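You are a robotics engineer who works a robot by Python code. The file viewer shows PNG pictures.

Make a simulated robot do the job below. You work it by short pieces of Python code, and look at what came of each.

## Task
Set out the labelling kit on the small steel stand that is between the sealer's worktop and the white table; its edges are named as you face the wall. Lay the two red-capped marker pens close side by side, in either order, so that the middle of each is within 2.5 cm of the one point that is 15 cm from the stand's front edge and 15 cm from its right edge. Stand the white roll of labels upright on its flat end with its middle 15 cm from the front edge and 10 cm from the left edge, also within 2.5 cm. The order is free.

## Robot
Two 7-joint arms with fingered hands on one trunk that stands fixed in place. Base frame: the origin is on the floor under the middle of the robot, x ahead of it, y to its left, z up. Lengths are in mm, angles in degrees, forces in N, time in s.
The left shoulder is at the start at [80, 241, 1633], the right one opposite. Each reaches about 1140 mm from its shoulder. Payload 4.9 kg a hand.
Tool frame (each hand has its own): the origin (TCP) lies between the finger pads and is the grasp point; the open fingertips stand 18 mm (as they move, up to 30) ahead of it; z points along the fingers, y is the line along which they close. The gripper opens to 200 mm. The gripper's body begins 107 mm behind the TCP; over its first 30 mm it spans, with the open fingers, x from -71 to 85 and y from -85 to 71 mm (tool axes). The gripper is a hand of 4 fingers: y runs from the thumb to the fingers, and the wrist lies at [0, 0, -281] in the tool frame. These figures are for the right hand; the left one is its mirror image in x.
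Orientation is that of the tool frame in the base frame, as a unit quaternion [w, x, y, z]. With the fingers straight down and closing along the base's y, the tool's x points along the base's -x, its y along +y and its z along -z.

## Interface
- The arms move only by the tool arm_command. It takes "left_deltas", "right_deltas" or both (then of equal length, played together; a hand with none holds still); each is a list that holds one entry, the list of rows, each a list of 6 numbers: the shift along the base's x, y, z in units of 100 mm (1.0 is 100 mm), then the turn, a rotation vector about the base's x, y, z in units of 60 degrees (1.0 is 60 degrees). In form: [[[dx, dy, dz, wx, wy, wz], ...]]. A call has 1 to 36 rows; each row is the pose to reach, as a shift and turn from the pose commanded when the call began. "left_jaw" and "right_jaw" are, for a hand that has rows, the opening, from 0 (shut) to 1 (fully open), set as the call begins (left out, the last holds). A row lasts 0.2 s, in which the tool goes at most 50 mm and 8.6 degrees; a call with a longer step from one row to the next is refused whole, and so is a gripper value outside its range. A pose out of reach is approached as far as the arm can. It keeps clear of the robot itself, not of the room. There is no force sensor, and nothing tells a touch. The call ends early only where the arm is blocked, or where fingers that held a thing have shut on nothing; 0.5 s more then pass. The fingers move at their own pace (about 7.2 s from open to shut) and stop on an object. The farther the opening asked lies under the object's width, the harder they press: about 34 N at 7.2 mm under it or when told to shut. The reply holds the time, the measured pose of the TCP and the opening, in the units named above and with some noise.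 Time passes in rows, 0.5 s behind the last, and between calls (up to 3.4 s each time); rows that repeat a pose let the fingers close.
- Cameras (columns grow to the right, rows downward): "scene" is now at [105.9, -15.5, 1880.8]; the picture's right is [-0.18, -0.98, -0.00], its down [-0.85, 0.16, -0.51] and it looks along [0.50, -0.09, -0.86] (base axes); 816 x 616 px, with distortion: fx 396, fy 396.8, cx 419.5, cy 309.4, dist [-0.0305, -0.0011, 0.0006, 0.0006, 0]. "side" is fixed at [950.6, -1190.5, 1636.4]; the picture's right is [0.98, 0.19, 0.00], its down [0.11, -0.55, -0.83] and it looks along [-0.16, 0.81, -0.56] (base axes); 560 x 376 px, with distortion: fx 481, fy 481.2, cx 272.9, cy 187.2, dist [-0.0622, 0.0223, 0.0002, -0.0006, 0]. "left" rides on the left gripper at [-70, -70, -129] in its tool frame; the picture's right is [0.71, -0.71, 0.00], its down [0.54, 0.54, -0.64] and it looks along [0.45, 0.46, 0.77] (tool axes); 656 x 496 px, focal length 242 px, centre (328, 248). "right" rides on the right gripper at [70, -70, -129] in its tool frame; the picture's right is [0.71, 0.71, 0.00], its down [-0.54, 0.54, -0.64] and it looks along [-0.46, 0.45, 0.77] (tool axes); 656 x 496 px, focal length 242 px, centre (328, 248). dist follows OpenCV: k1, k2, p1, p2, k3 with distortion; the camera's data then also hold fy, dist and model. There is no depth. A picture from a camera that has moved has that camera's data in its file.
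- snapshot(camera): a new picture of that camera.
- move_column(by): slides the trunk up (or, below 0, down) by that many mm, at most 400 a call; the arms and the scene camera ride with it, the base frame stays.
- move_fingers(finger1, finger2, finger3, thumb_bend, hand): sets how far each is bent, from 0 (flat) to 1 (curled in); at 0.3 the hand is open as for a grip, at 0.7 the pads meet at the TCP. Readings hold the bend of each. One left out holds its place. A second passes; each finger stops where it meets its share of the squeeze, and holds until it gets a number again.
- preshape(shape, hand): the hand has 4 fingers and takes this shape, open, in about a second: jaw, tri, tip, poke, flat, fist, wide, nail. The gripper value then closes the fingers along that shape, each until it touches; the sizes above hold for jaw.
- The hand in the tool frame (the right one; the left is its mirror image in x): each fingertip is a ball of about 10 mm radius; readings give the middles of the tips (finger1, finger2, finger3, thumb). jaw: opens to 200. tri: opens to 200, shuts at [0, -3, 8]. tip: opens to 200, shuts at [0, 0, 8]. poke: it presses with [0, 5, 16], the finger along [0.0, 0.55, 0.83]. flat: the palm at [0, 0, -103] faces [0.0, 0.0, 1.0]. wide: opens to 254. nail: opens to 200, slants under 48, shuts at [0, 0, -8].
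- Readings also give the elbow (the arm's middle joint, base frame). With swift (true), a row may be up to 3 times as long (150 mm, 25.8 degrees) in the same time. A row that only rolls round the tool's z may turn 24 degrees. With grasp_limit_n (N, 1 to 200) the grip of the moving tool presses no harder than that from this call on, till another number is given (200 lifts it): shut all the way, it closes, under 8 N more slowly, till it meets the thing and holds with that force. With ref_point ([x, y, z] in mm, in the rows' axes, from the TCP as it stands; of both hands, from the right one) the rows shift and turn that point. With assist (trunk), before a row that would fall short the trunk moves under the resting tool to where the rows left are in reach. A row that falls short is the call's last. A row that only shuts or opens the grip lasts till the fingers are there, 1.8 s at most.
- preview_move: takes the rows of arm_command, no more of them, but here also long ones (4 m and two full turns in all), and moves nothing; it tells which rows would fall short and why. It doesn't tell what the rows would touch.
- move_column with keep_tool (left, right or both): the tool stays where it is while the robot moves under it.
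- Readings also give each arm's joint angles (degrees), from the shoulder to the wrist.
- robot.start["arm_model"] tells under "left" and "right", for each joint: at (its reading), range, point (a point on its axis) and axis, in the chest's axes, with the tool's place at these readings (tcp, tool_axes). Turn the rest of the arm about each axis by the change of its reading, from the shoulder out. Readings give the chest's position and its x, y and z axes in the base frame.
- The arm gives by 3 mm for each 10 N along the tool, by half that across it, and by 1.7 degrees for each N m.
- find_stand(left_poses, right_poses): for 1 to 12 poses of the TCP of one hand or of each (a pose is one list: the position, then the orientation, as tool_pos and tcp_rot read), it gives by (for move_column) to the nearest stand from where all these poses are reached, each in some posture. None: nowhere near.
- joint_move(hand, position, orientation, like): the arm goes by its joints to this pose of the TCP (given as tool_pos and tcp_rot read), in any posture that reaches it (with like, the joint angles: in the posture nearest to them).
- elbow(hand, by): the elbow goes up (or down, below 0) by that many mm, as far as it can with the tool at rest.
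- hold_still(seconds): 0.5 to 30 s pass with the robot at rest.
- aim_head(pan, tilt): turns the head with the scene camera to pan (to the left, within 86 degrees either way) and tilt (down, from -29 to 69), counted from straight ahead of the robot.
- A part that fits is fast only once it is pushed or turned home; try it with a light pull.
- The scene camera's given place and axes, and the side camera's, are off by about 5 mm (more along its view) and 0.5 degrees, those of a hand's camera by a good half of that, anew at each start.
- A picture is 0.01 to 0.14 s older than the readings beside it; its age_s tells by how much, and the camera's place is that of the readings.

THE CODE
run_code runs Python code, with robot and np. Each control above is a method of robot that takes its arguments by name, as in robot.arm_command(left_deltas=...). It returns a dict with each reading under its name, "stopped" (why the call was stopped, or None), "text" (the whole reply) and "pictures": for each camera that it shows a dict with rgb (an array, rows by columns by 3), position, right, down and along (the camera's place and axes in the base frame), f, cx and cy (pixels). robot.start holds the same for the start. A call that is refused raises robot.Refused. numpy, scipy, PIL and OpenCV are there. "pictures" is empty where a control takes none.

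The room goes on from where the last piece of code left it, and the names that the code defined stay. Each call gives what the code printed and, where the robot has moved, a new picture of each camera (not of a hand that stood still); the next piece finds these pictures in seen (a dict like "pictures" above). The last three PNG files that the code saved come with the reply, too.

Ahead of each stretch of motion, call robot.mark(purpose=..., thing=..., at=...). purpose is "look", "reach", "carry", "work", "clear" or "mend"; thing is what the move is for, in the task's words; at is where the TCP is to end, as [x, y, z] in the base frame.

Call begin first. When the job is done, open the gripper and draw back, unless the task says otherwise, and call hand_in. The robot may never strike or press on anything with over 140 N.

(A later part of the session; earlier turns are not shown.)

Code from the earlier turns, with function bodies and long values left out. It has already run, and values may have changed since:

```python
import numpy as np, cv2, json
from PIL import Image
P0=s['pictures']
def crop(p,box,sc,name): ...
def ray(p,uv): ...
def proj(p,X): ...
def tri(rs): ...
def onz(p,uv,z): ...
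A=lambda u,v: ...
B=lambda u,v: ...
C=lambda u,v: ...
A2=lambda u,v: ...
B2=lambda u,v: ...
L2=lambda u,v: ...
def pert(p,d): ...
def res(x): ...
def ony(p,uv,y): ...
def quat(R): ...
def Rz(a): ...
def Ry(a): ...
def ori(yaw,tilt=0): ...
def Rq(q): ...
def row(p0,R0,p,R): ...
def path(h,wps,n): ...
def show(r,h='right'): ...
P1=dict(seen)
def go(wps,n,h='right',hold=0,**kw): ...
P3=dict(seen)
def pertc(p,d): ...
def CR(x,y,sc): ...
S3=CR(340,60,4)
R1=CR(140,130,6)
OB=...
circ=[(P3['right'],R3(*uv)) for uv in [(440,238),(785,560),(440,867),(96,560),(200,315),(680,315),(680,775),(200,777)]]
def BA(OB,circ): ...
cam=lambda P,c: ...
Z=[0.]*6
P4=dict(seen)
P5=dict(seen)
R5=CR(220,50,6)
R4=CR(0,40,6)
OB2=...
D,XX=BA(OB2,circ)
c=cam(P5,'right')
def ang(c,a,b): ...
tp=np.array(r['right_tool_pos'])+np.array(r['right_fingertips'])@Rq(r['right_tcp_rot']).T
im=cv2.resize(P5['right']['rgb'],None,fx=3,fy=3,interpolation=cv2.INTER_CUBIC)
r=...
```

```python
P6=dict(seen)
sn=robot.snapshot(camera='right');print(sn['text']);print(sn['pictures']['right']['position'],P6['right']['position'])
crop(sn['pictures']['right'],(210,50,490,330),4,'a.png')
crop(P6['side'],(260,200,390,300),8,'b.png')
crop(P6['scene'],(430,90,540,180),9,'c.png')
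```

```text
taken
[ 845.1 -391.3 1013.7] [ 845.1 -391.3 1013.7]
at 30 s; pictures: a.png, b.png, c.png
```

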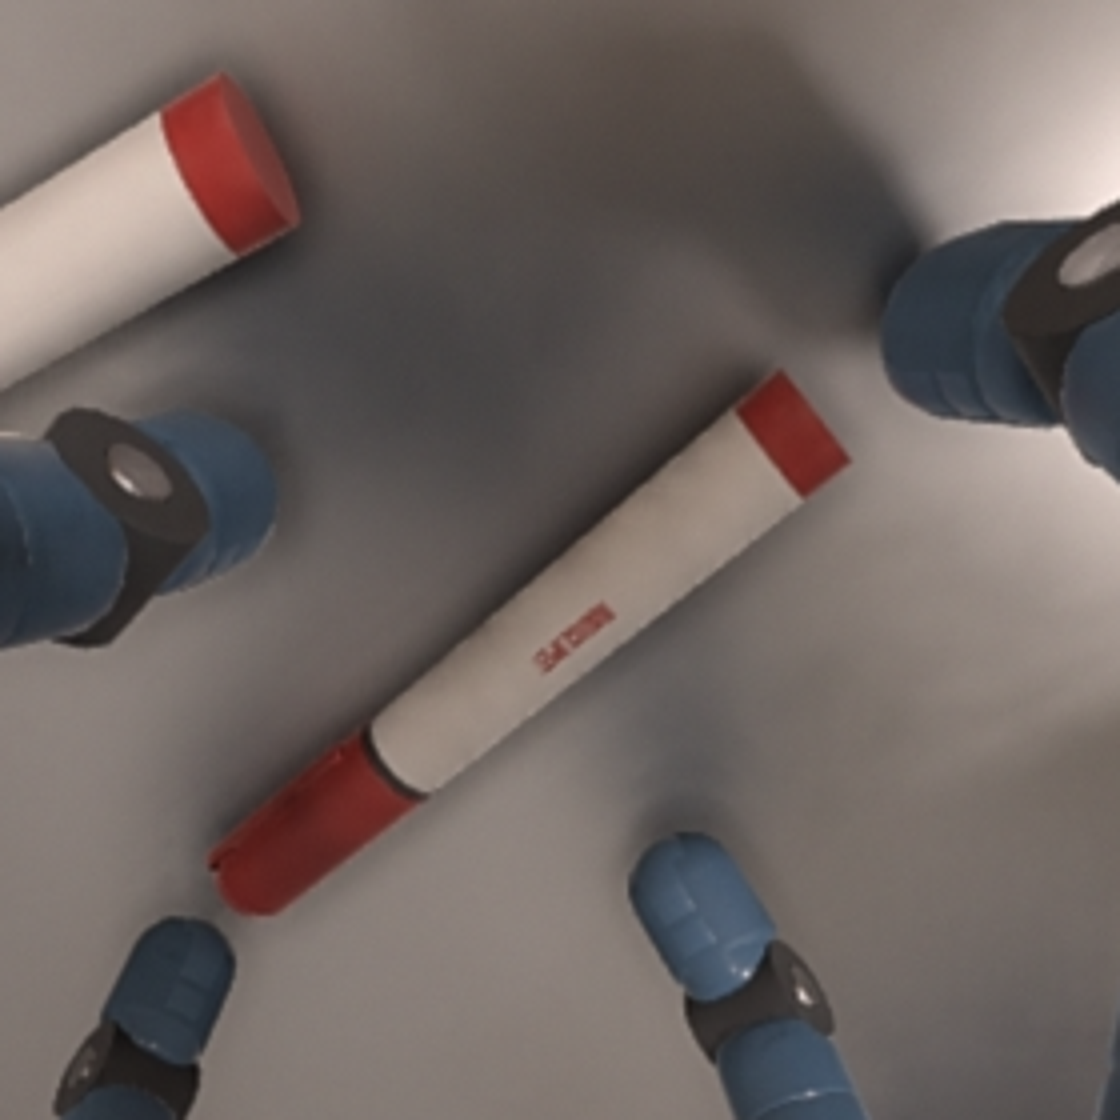

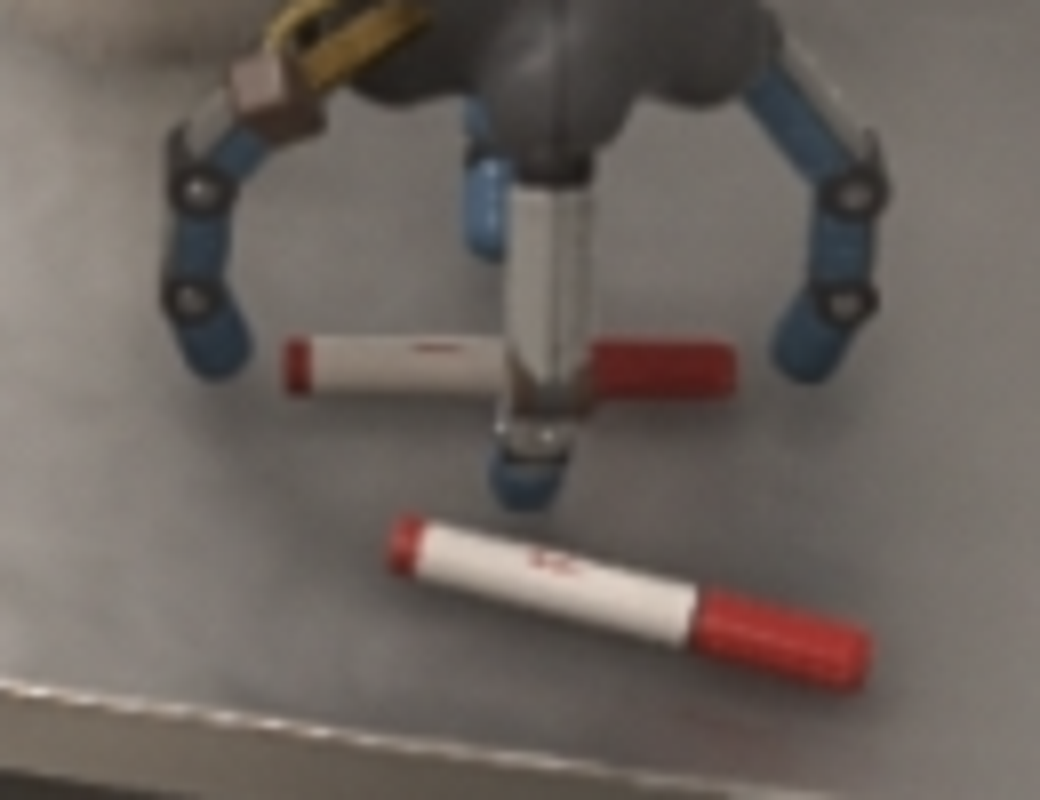

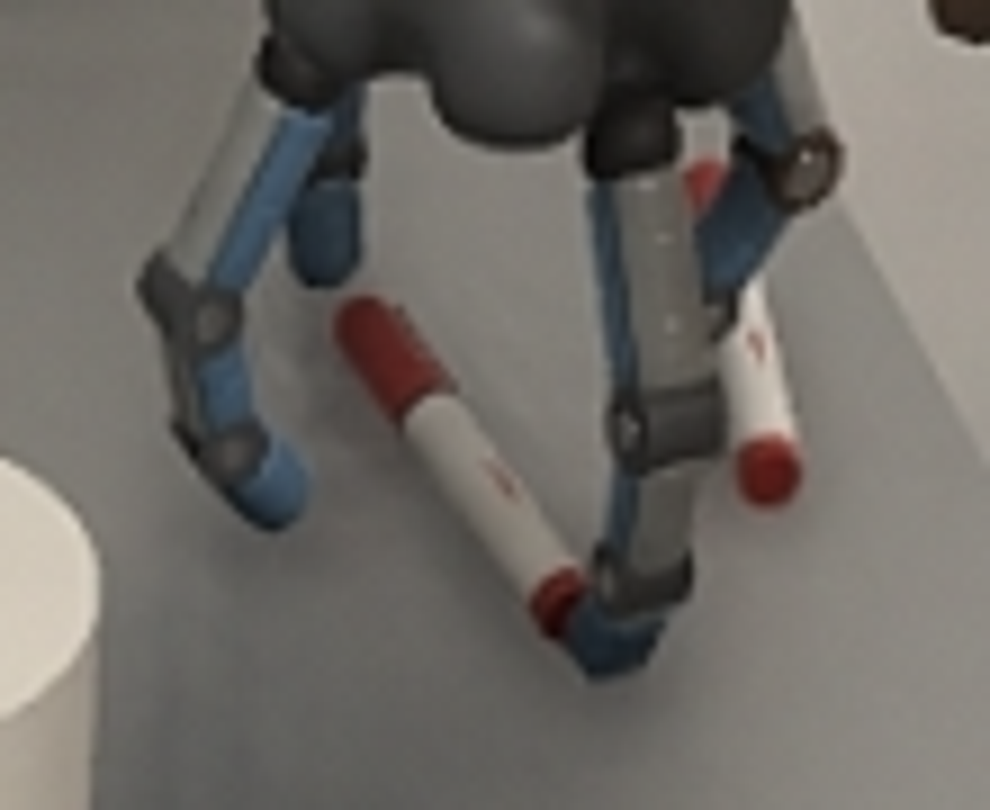

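```python
r=go([([900.4,-313.8,881.3],ori(10.4))],2)
r=robot.move_fingers(finger1=0.47,finger3=0.47,hand='right')
show(r)
crop(robot.snapshot(camera='side')['pictures']['side'],(260,200,390,300),8,'b.png')
```

```text
stopped None
  right tool_pos [898.5, -312.7, 883.2]
  right tcp_rot [0.0, -0.091, 0.996, 0.0]
  right width 87.1
  right bend [0.39, 0.52, 0.39, 0.52]
  right fingertips [[86.5, 0.4, 7.7], [-0.3, 55.2, 7.5], [-87.8, 0.0, 7.8], [-0.1, -54.5, 8.5]]
  right joint angles [27.9, 83.0, -85.2, 47.8, 81.4, -88.6, -80.8]
  right elbow [490.5, -412.3, 1181.4]
  chest [5.0, 0.6, 1233.1] 30.3
  err [-1.9  1.1  1.9] [0. 0. 0.]
stopped None
  right tool_pos [898.5, -312.6, 883.1]
  right tcp_rot [0.0, -0.091, 0.996, 0.0]
  right width 77.9
  right bend [0.44, 0.52, 0.44, 0.52]
  right fingertips [[75.1, -0.6, 9.5], [-0.3, 55.2, 7.5], [-76.7, -0.9, 9.1], [-0.1, -54.5, 8.5]]
  right joint angles [27.9, 82.9, -85.2, 47.7, 81.4, -88.6, -80.8]
  right elbow [489.7, -411.0, 1181.7]
  chest [5.0, 0.6, 1233.1] 31.5
at 32 s; pictures: scene, right, side, b.png
```

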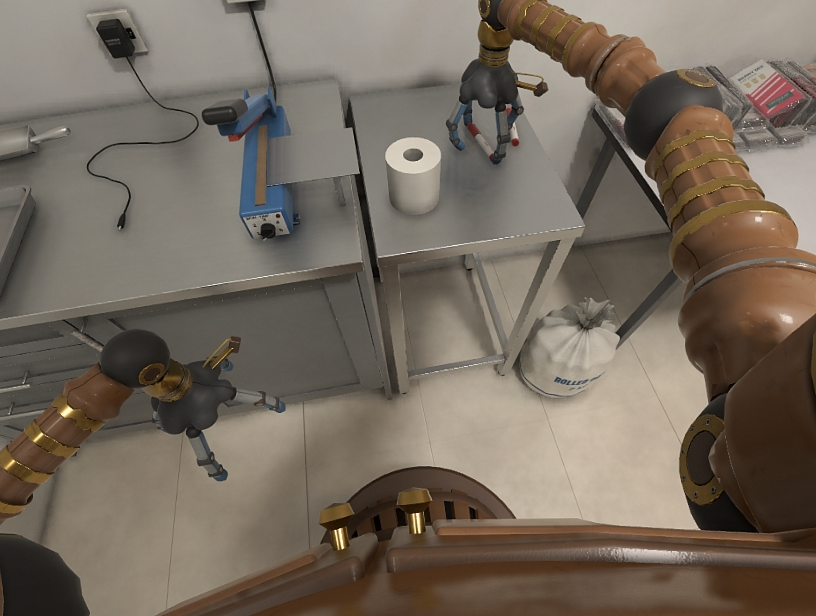

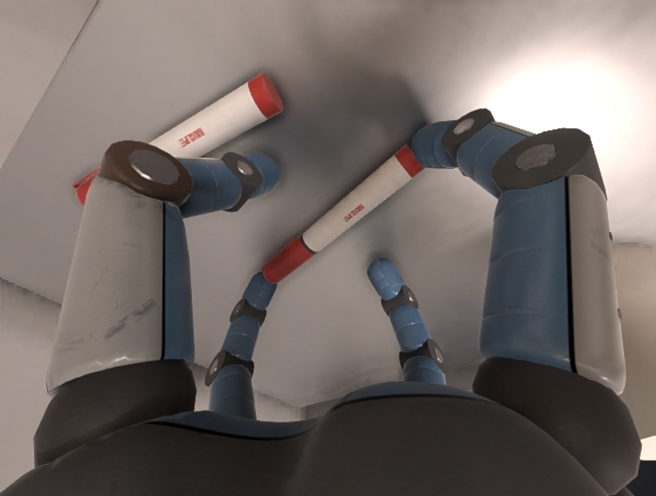

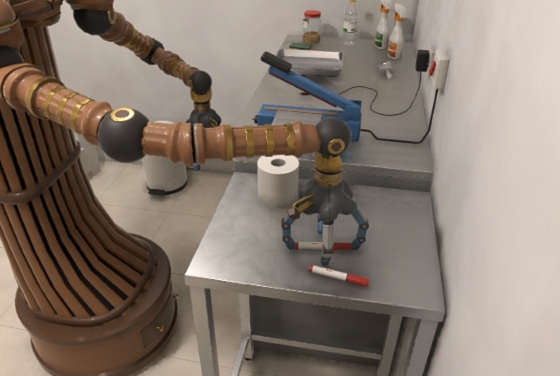

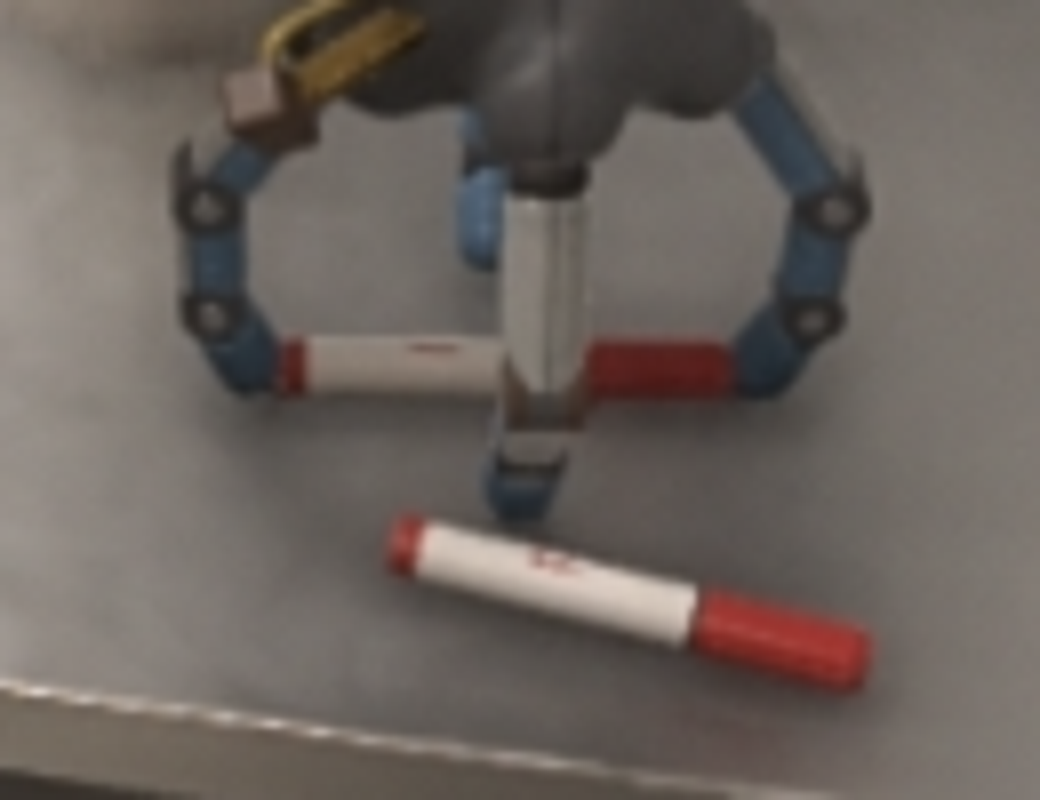

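```python
P7=dict(seen)
robot.mark(purpose='carry',thing='first red-capped marker pen',at=[752,-296,883])
r=go([([896,-313,901],ori(10.2)),([830,-306,912],ori(5)),([758,-298,900],ori(0.3)),([752.7,-297.5,882],ori(0))],16)
crop(robot.snapshot(camera='side')['pictures']['side'],(200,190,330,290),8,'b.png')
```

```text
stopped None
  right tool_pos [750.9, -297.9, 881.7]
  right tcp_rot [-0.001, 0.001, 1.0, -0.001]
  right width 77.8
  right bend [0.44, 0.52, 0.44, 0.52]
  right fingertips [[75.1, -1.2, 8.4], [-0.3, 55.2, 7.5], [-76.7, -0.9, 9.1], [-0.1, -54.5, 8.5]]
  right joint angles [47.4, 79.4, -86.9, 88.8, 79.3, -92.8, -49.0]
  right elbow [409.0, -537.8, 1153.6]
  chest [4.3, -0.1, 1232.4] 35.2
  err [-1.8 -0.4 -0.3] [-0.1  0.1 -0.1]
at 35 s; pictures: scene, right, side, b.png
```

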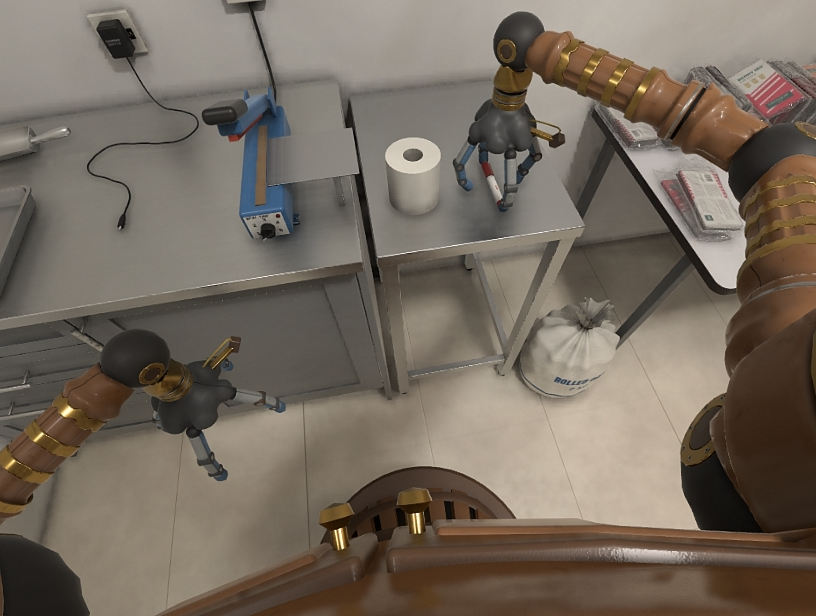

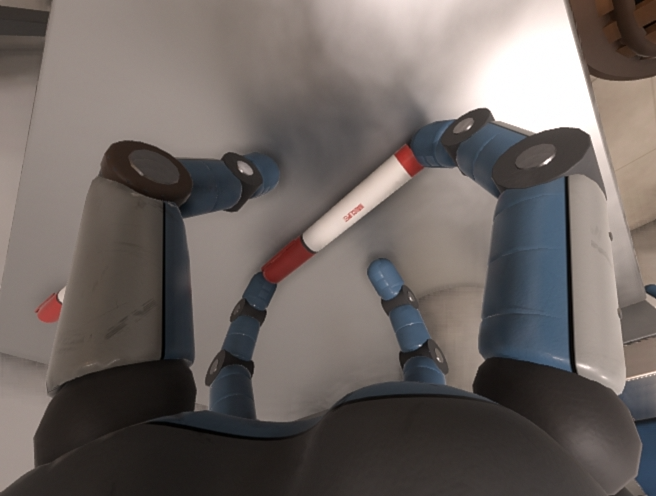

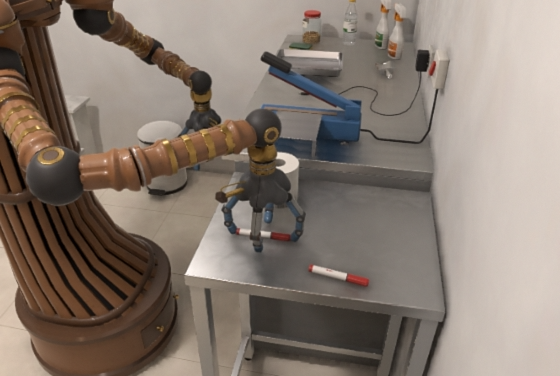

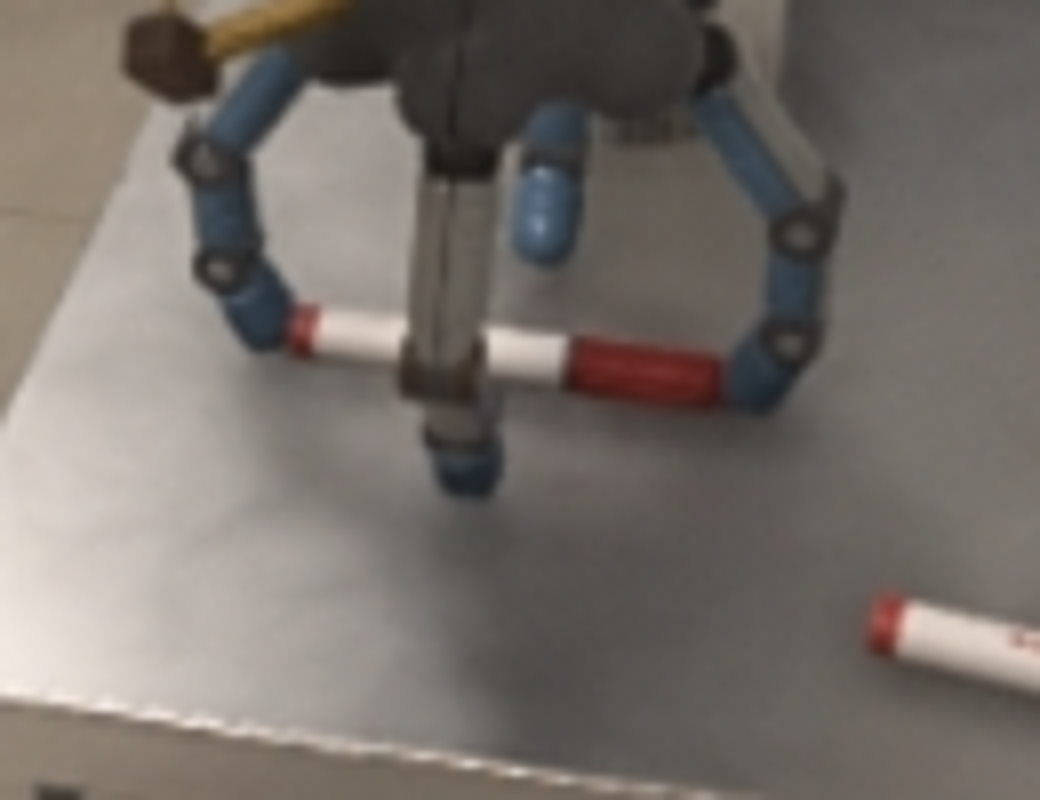

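```python
P8=dict(seen)
robot.mark(purpose='clear',thing='first red-capped marker pen',at=[752,-298,912])
r=robot.move_fingers(finger1=0.40,finger3=0.26,hand='right')
show(r)
assert r['right_fingertips'][0][0]>80 and r['right_fingertips'][2][0]<-82
robot.mark(purpose='reach',thing='second red-capped marker pen',at=[913,-398,883])
r=go([([754,-298,912],ori(0)),([820,-340,935],ori(-4)),([914,-398.8,922],ori(-9.5))],15)
```

```text
stopped None
  right tool_pos [750.9, -297.8, 881.6]
  right tcp_rot [-0.002, 0.001, 1.0, -0.001]
  right width 86.1
  right bend [0.4, 0.52, 0.36, 0.52]
  right fingertips [[85.5, -0.4, 8.6], [-0.3, 55.2, 7.5], [-95.8, 0.1, 8.3], [-0.1, -54.5, 8.5]]
  right joint angles [47.4, 79.4, -86.9, 88.8, 79.3, -92.8, -49.0]
  right elbow [409.0, -537.8, 1153.6]
  chest [4.4, -0.1, 1232.4] 36.4
stopped None
  right tool_pos [912.7, -397.6, 923.1]
  right tcp_rot [-0.002, 0.085, 0.996, -0.002]
  right width 86.1
  right bend [0.4, 0.52, 0.26, 0.52]
  right fingertips [[84.5, 0.1, 8.6], [-0.3, 55.2, 7.5], [-116.3, 0.2, 6.0], [-0.1, -54.5, 8.5]]
  right joint angles [27.8, 85.6, -81.9, 36.1, 80.7, -91.2, -72.6]
  right elbow [496.9, -413.3, 1202.7]
  chest [5.1, 0.8, 1231.8] 40.4
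  err [-1.3  1.2  1.1] [-0.2  0.2 -0.3]
at 40 s; pictures: scene, right, side
```

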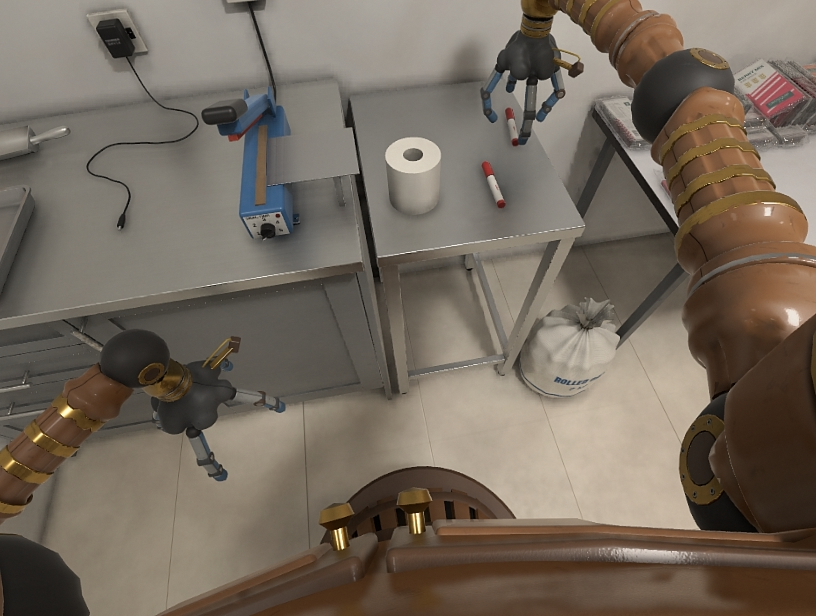

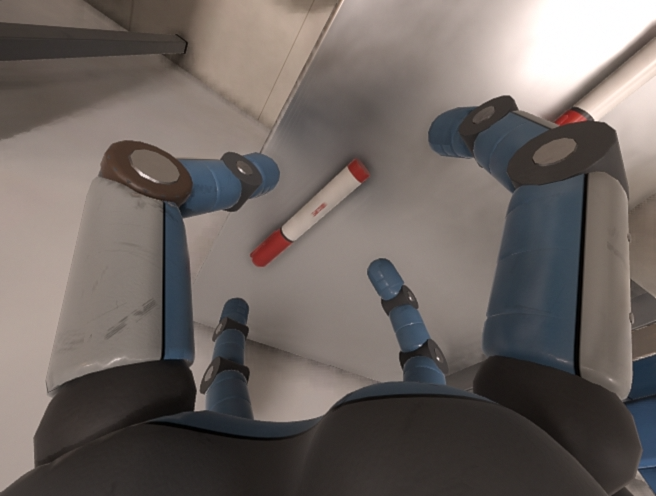

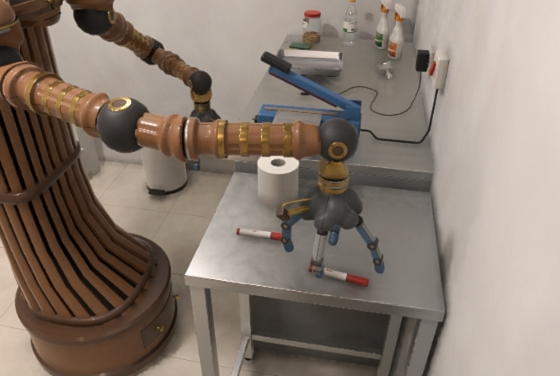

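```python
P9=dict(seen)
crop(P9['right'],(230,140,390,290),7,'a.png')
crop(P9['scene'],(460,90,560,220),8,'c.png')
crop(P9['side'],(220,210,390,300),7,'b.png')
```

```text
at 40 s; pictures: a.png, c.png, b.png
```

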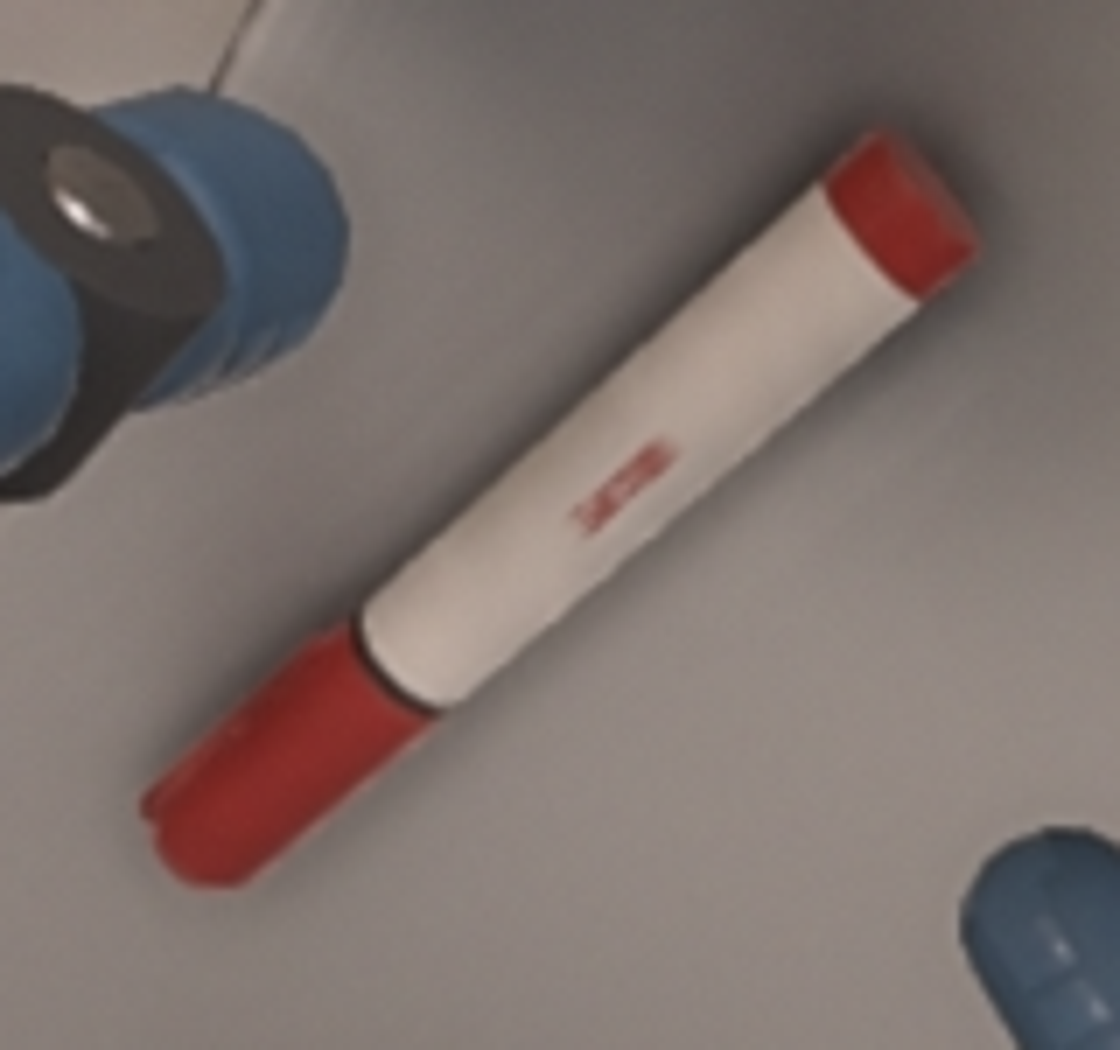

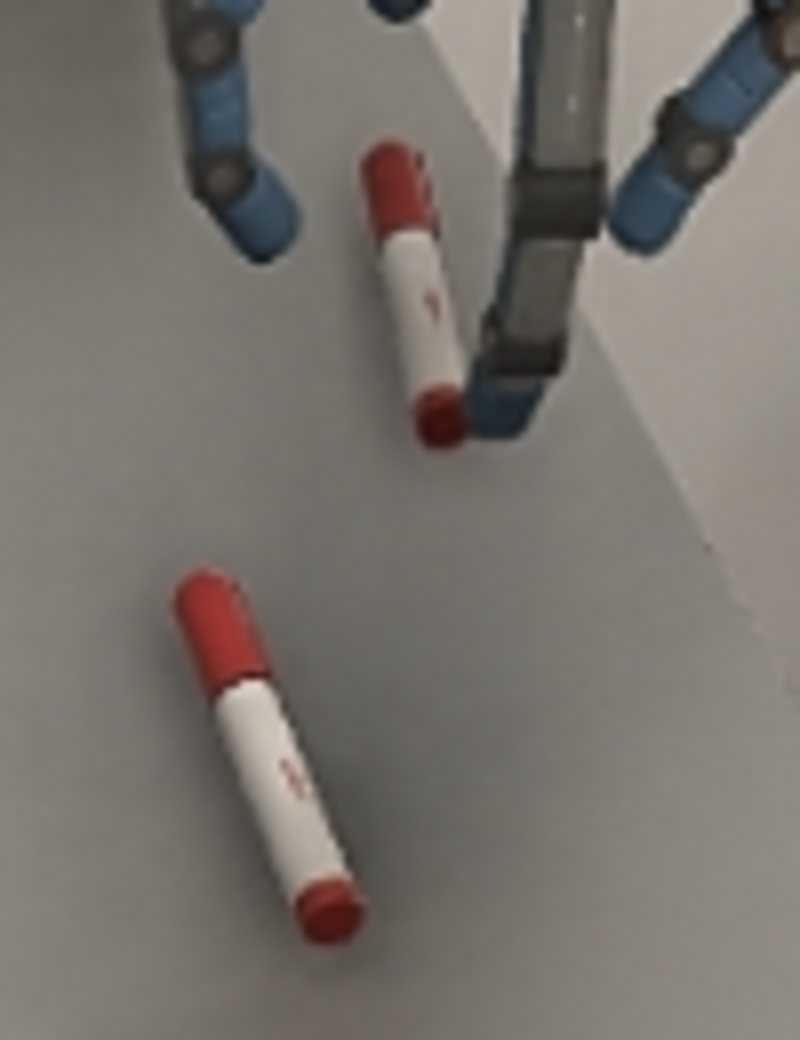

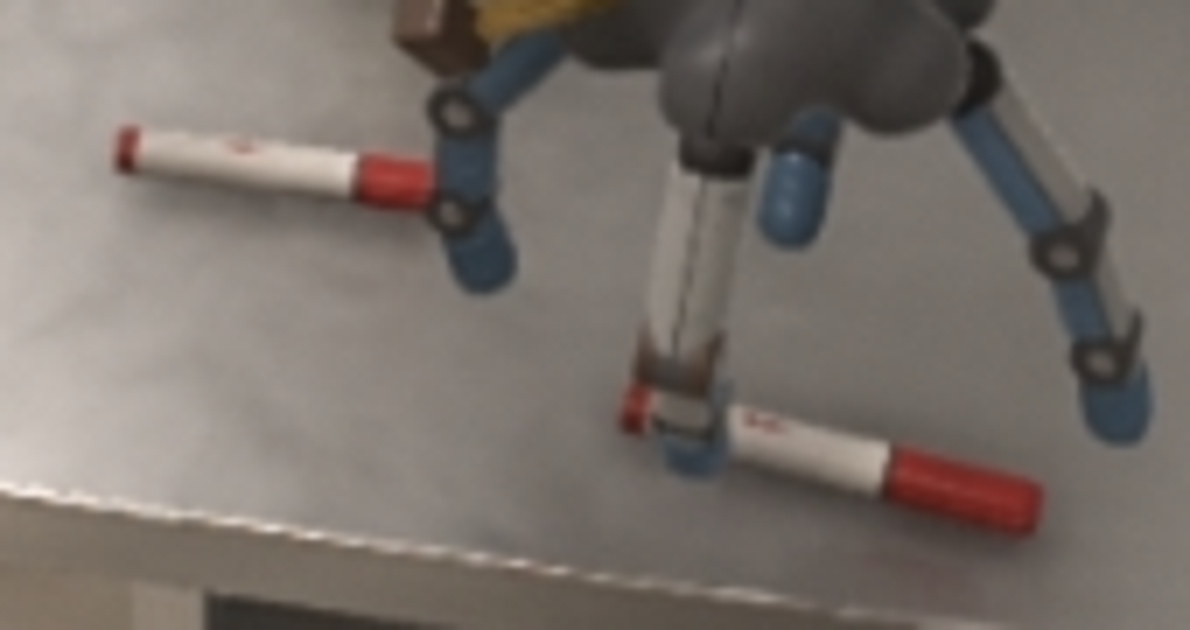

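```python
R9=CR(230,140,7);S9=CR(460,90,8);B9=CR(220,210,7)
c=cam(P9,'right')
pe=[onz(c,R9(*uv),873.2) for uv in [(932,187),(396,663),(200,850)]]
print(pe,np.degrees(np.arctan2(*(pe[2]-pe[0])[1::-1])),np.degrees(np.arctan2(*(pe[1]-pe[0])[1::-1])))
print([(p-np.array(r['right_tool_pos']))@Rq(r['right_tcp_rot']) for p in pe])
print('pen1',tri([ray(cam(P9,'scene'),S9(331,918)),ray(cam(P9,'side'),B9(116,149))]),onz(cam(P9,'scene'),S9(202,594),873))
```

```text
[array([ 876.8, -393.2,  873.2]), array([ 964.6, -408.4,  873.2]), array([1009.7, -414.7,  873.2])] -9.216121658874018 -9.831011165793534
[array([35.9, -1.5, 50. ]), array([-53.1,  -1.6,  49.7]), array([-98.7,  -0.2,  49.5])]
pen1 (array([ 682.6, -297.5,  873.3]), [1.2, 1.2]) [ 816.3 -298.5  873. ]
at 40 s; pictures: none, as the robot has not moved
```

```python
r=robot.move_fingers(finger1=0.515,hand='right')
r=go([([914.6,-399.9,881],ori(-9.3))],6)
assert r['stopped'] is None and r['right_tool_pos'][2]<884.5
r=robot.move_fingers(finger1=0.59,finger3=0.34,hand='right')
show(r)
crop(robot.snapshot(camera='side')['pictures']['side'],(270,210,400,310),8,'b.png')
```

```text
stopped None
  right tool_pos [913.4, -398.0, 881.3]
  right tcp_rot [-0.003, 0.085, 0.996, -0.001]
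  right width 65.1
  right bend [0.51, 0.52, 0.26, 0.52]
  right fingertips [[58.5, -0.7, 7.9], [-0.3, 55.2, 7.5], [-116.3, 0.2, 6.0], [-0.1, -54.5, 8.5]]
  right joint angles [26.8, 82.9, -81.7, 33.8, 79.0, -88.7, -73.8]
  right elbow [494.1, -405.5, 1181.9]
  chest [5.1, 0.7, 1231.8] 43.3
  err [-1.2  1.9  0.3] [-0.1  0.4 -0.5]
stopped None
  right tool_pos [913.5, -397.8, 881.2]
  right tcp_rot [-0.003, 0.085, 0.996, -0.001]
  right width 56.6
  right bend [0.55, 0.52, 0.3, 0.52]
  right fingertips [[46.2, 0.4, 7.8], [-0.3, 55.2, 7.5], [-110.5, -0.5, 6.3], [-0.1, -54.5, 8.5]]
  right joint angles [26.8, 82.9, -81.7, 33.8, 79.0, -88.7, -73.7]
  right elbow [494.1, -405.5, 1181.9]
  chest [5.1, 0.8, 1231.8] 44.5
at 45 s; pictures: scene, right, side, b.png
```

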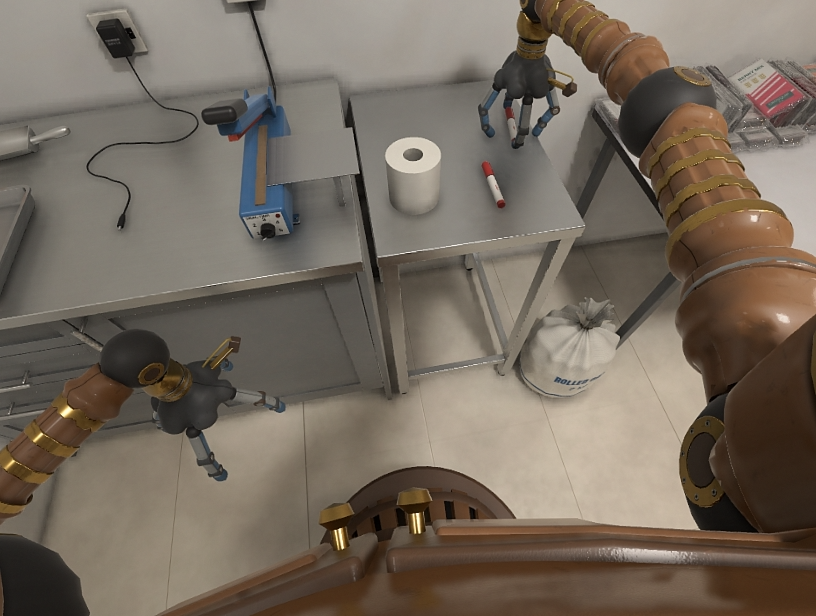

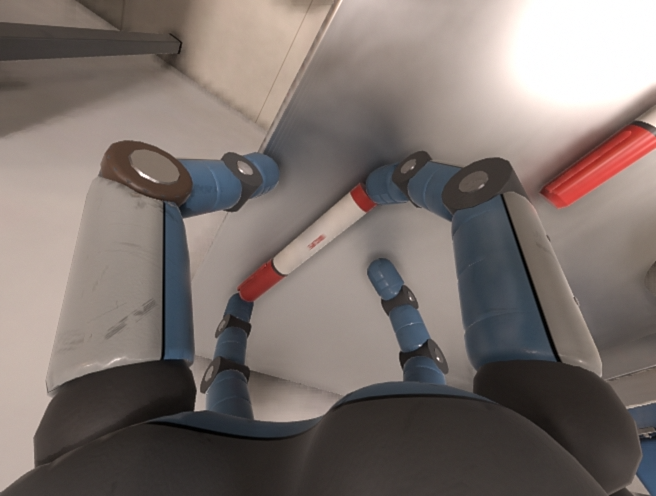

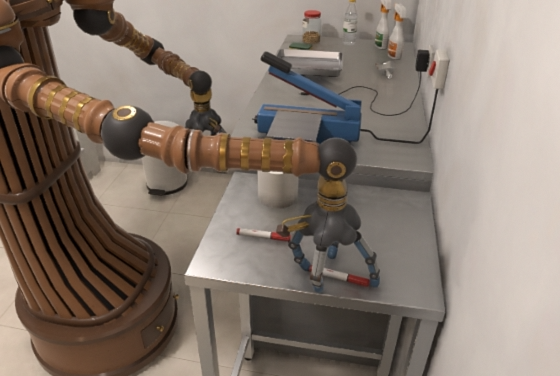

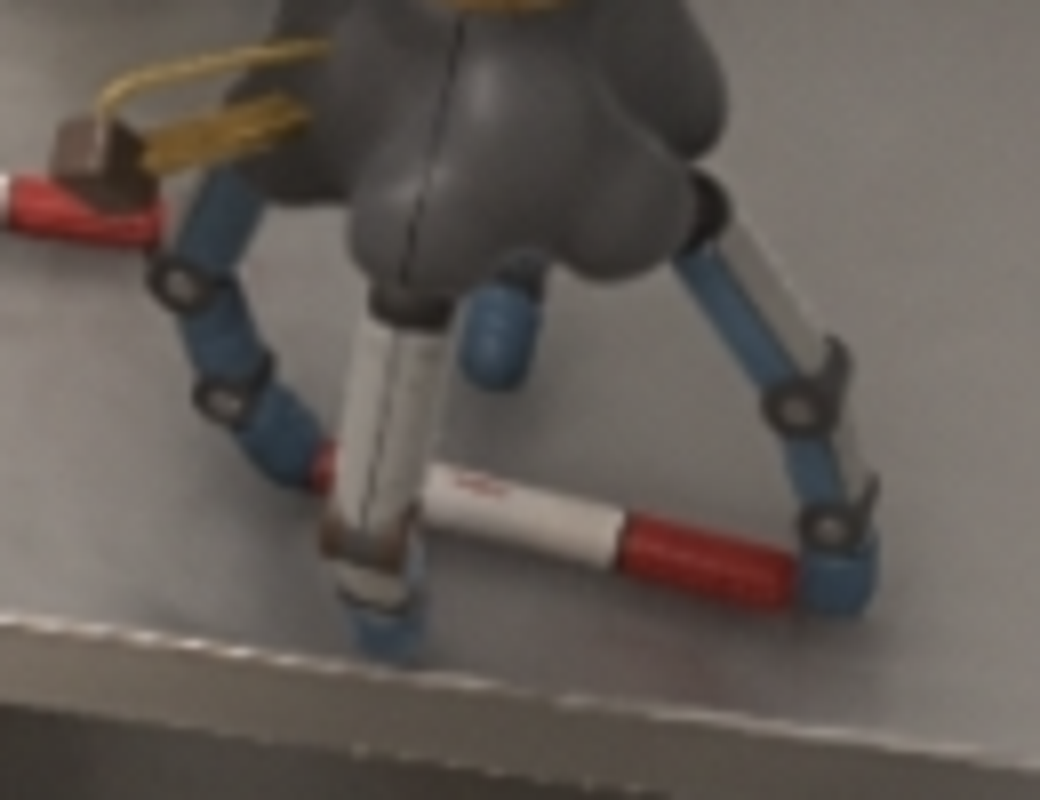

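```python
P10=dict(seen)
pv=robot.preview_move(right_deltas=[[Z]]);print(pv['text'])
t=np.array(pv['right fingertips at the last pose, as now bent (base frame)']);print(np.linalg.norm(t[0]-t[2]))
sn=robot.snapshot(camera='right')['pictures']['right']
crop(sn,(200,140,440,350),5,'a.png')
```

```text
every row is in reach
right fingertips at the last pose, as now bent (base frame): [[871.0, -391.0, 872.0], [922.0, -344.0, 873.0], [1021.0, -416.0, 874.0], [904.0, -453.0, 873.0]]
152.08221460775746
at 45 s; pictures: scene, side, a.png
```

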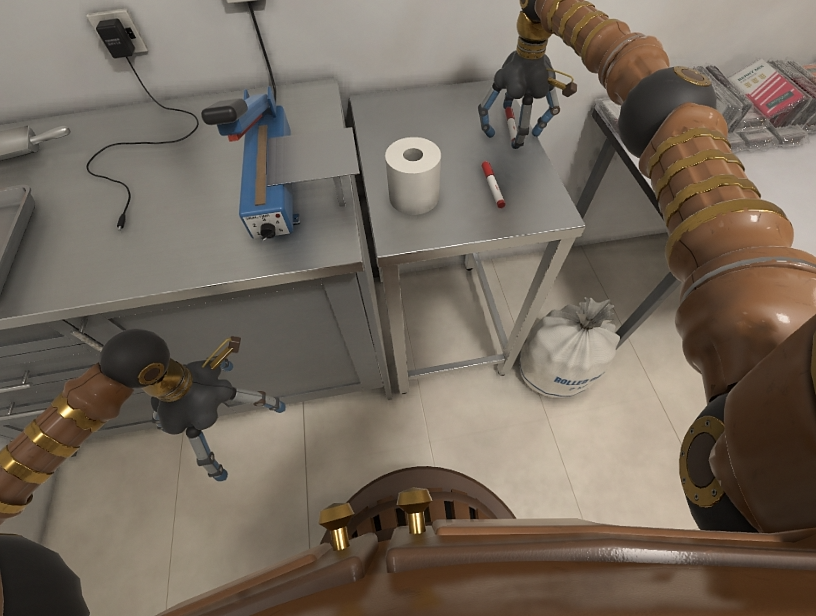

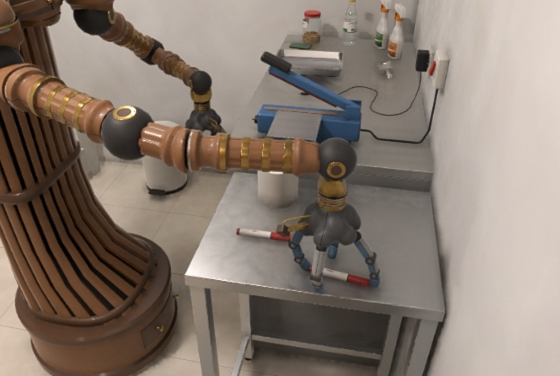

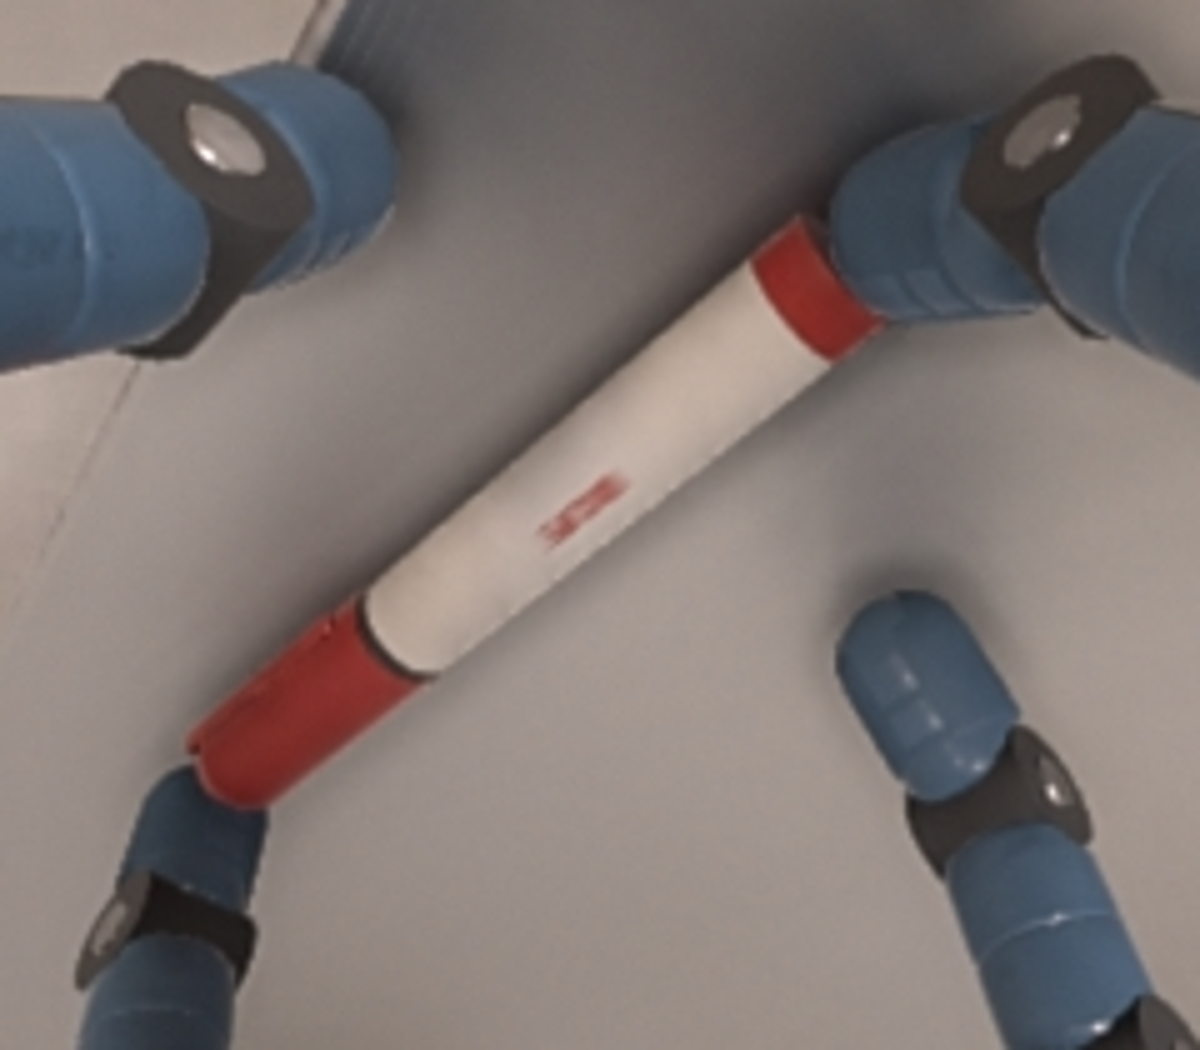

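```python
robot.mark(purpose='carry',thing='second red-capped marker pen',at=[718,-322,882])
r=go([([908,-398,904],ori(-9.1)),([820,-360,924],ori(-4.5)),([728,-324,912],ori(-0.1)),([720,-321.9,881.7],ori(0))],20)
crop(robot.snapshot(camera='side')['pictures']['side'],(200,190,330,290),8,'b.png')
```

```text
stopped None
  right tool_pos [718.4, -321.4, 882.0]
  right tcp_rot [-0.002, 0.001, 1.0, 0.003]
  right width 52.5
  right bend [0.58, 0.52, 0.29, 0.52]
  right fingertips [[39.0, -0.6, 7.8], [-0.3, 55.2, 7.5], [-111.7, -0.6, 6.0], [-0.1, -54.5, 8.5]]
  right joint angles [52.7, 79.1, -87.7, 94.6, 79.5, -92.9, -48.5]
  right elbow [379.8, -562.8, 1149.9]
  chest [4.2, -0.6, 1233.7] 49.8
  err [-1.6  0.5  0.3] [ 0.3  0.2 -0.1]
at 50 s; pictures: scene, right, side, b.png
```

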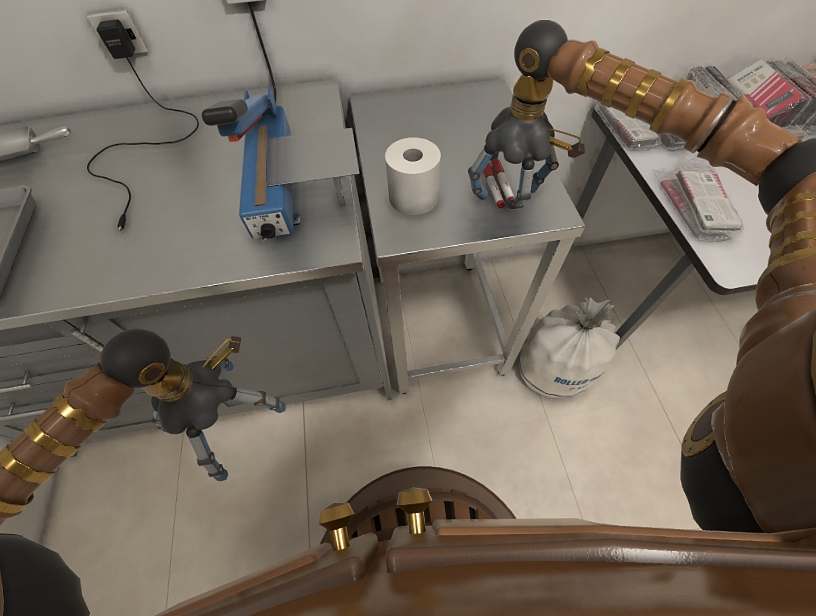

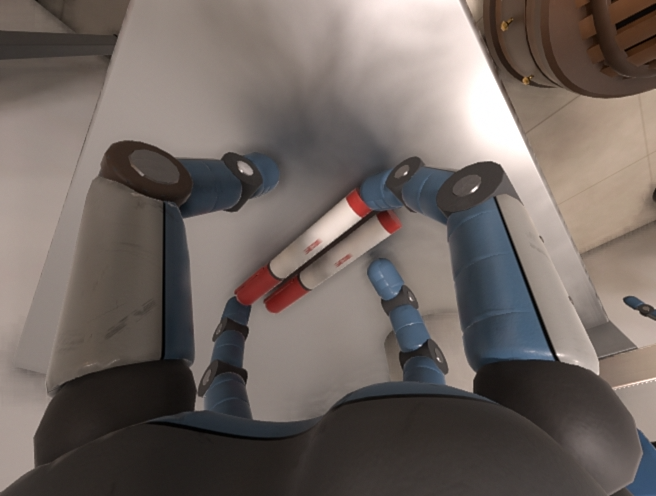

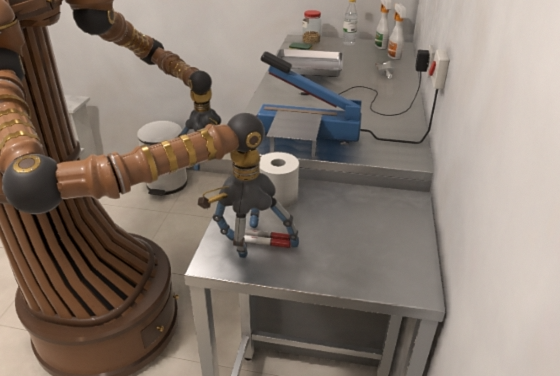

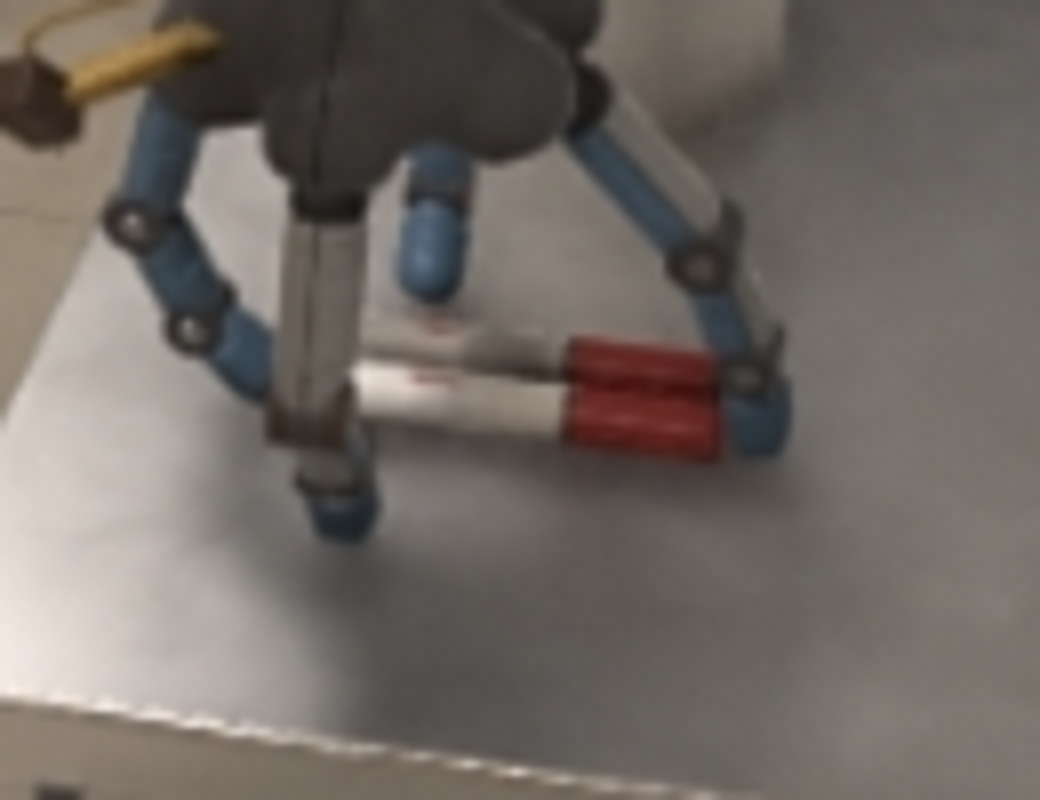

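```python
robot.mark(purpose='clear',thing='second red-capped marker pen',at=[665,-430,1060])
r=robot.move_fingers(finger1=0.3,finger2=0.3,finger3=0.19,thumb_bend=0.3,hand='right')
show(r)
assert r['right_fingertips'][0][0]>45 and r['right_fingertips'][2][0]<-116
r=go([([719,-322.5,925],ori(0)),([665,-430,1060],ori(0))],12)
```

```text
stopped None
  right tool_pos [718.9, -322.7, 883.6]
  right tcp_rot [-0.003, 0.001, 1.0, 0.002]
  right width 83.0
  right bend [0.52, 0.43, 0.19, 0.42]
  right fingertips [[53.5, 0.4, 11.3], [0.1, 76.0, 11.3], [-126.5, 0.3, -0.7], [0.1, -82.1, 10.7]]
  right joint angles [52.6, 79.2, -87.7, 94.4, 79.7, -93.1, -48.6]
  right elbow [378.9, -564.2, 1147.9]
  chest [4.1, -0.5, 1233.8] 51.1
stopped None
  right tool_pos [664.9, -429.2, 1060.7]
  right tcp_rot [0.0, 0.001, 1.0, 0.0]
  right width 137.1
  right bend [0.32, 0.3, 0.19, 0.3]
  right fingertips [[104.7, 0.6, 9.4], [0.3, 109.4, 7.6], [-126.5, 0.3, -0.7], [-0.4, -110.2, 8.3]]
  right joint angles [65.3, 94.1, -79.9, 99.4, 95.7, -99.0, -55.0]
  right elbow [303.2, -630.5, 1274.9]
  chest [3.8, -0.5, 1233.8] 54.0
  err [-0.1  0.8  0.7] [ 0.   0.  -0.1]
at 54 s; pictures: scene, right, side
```

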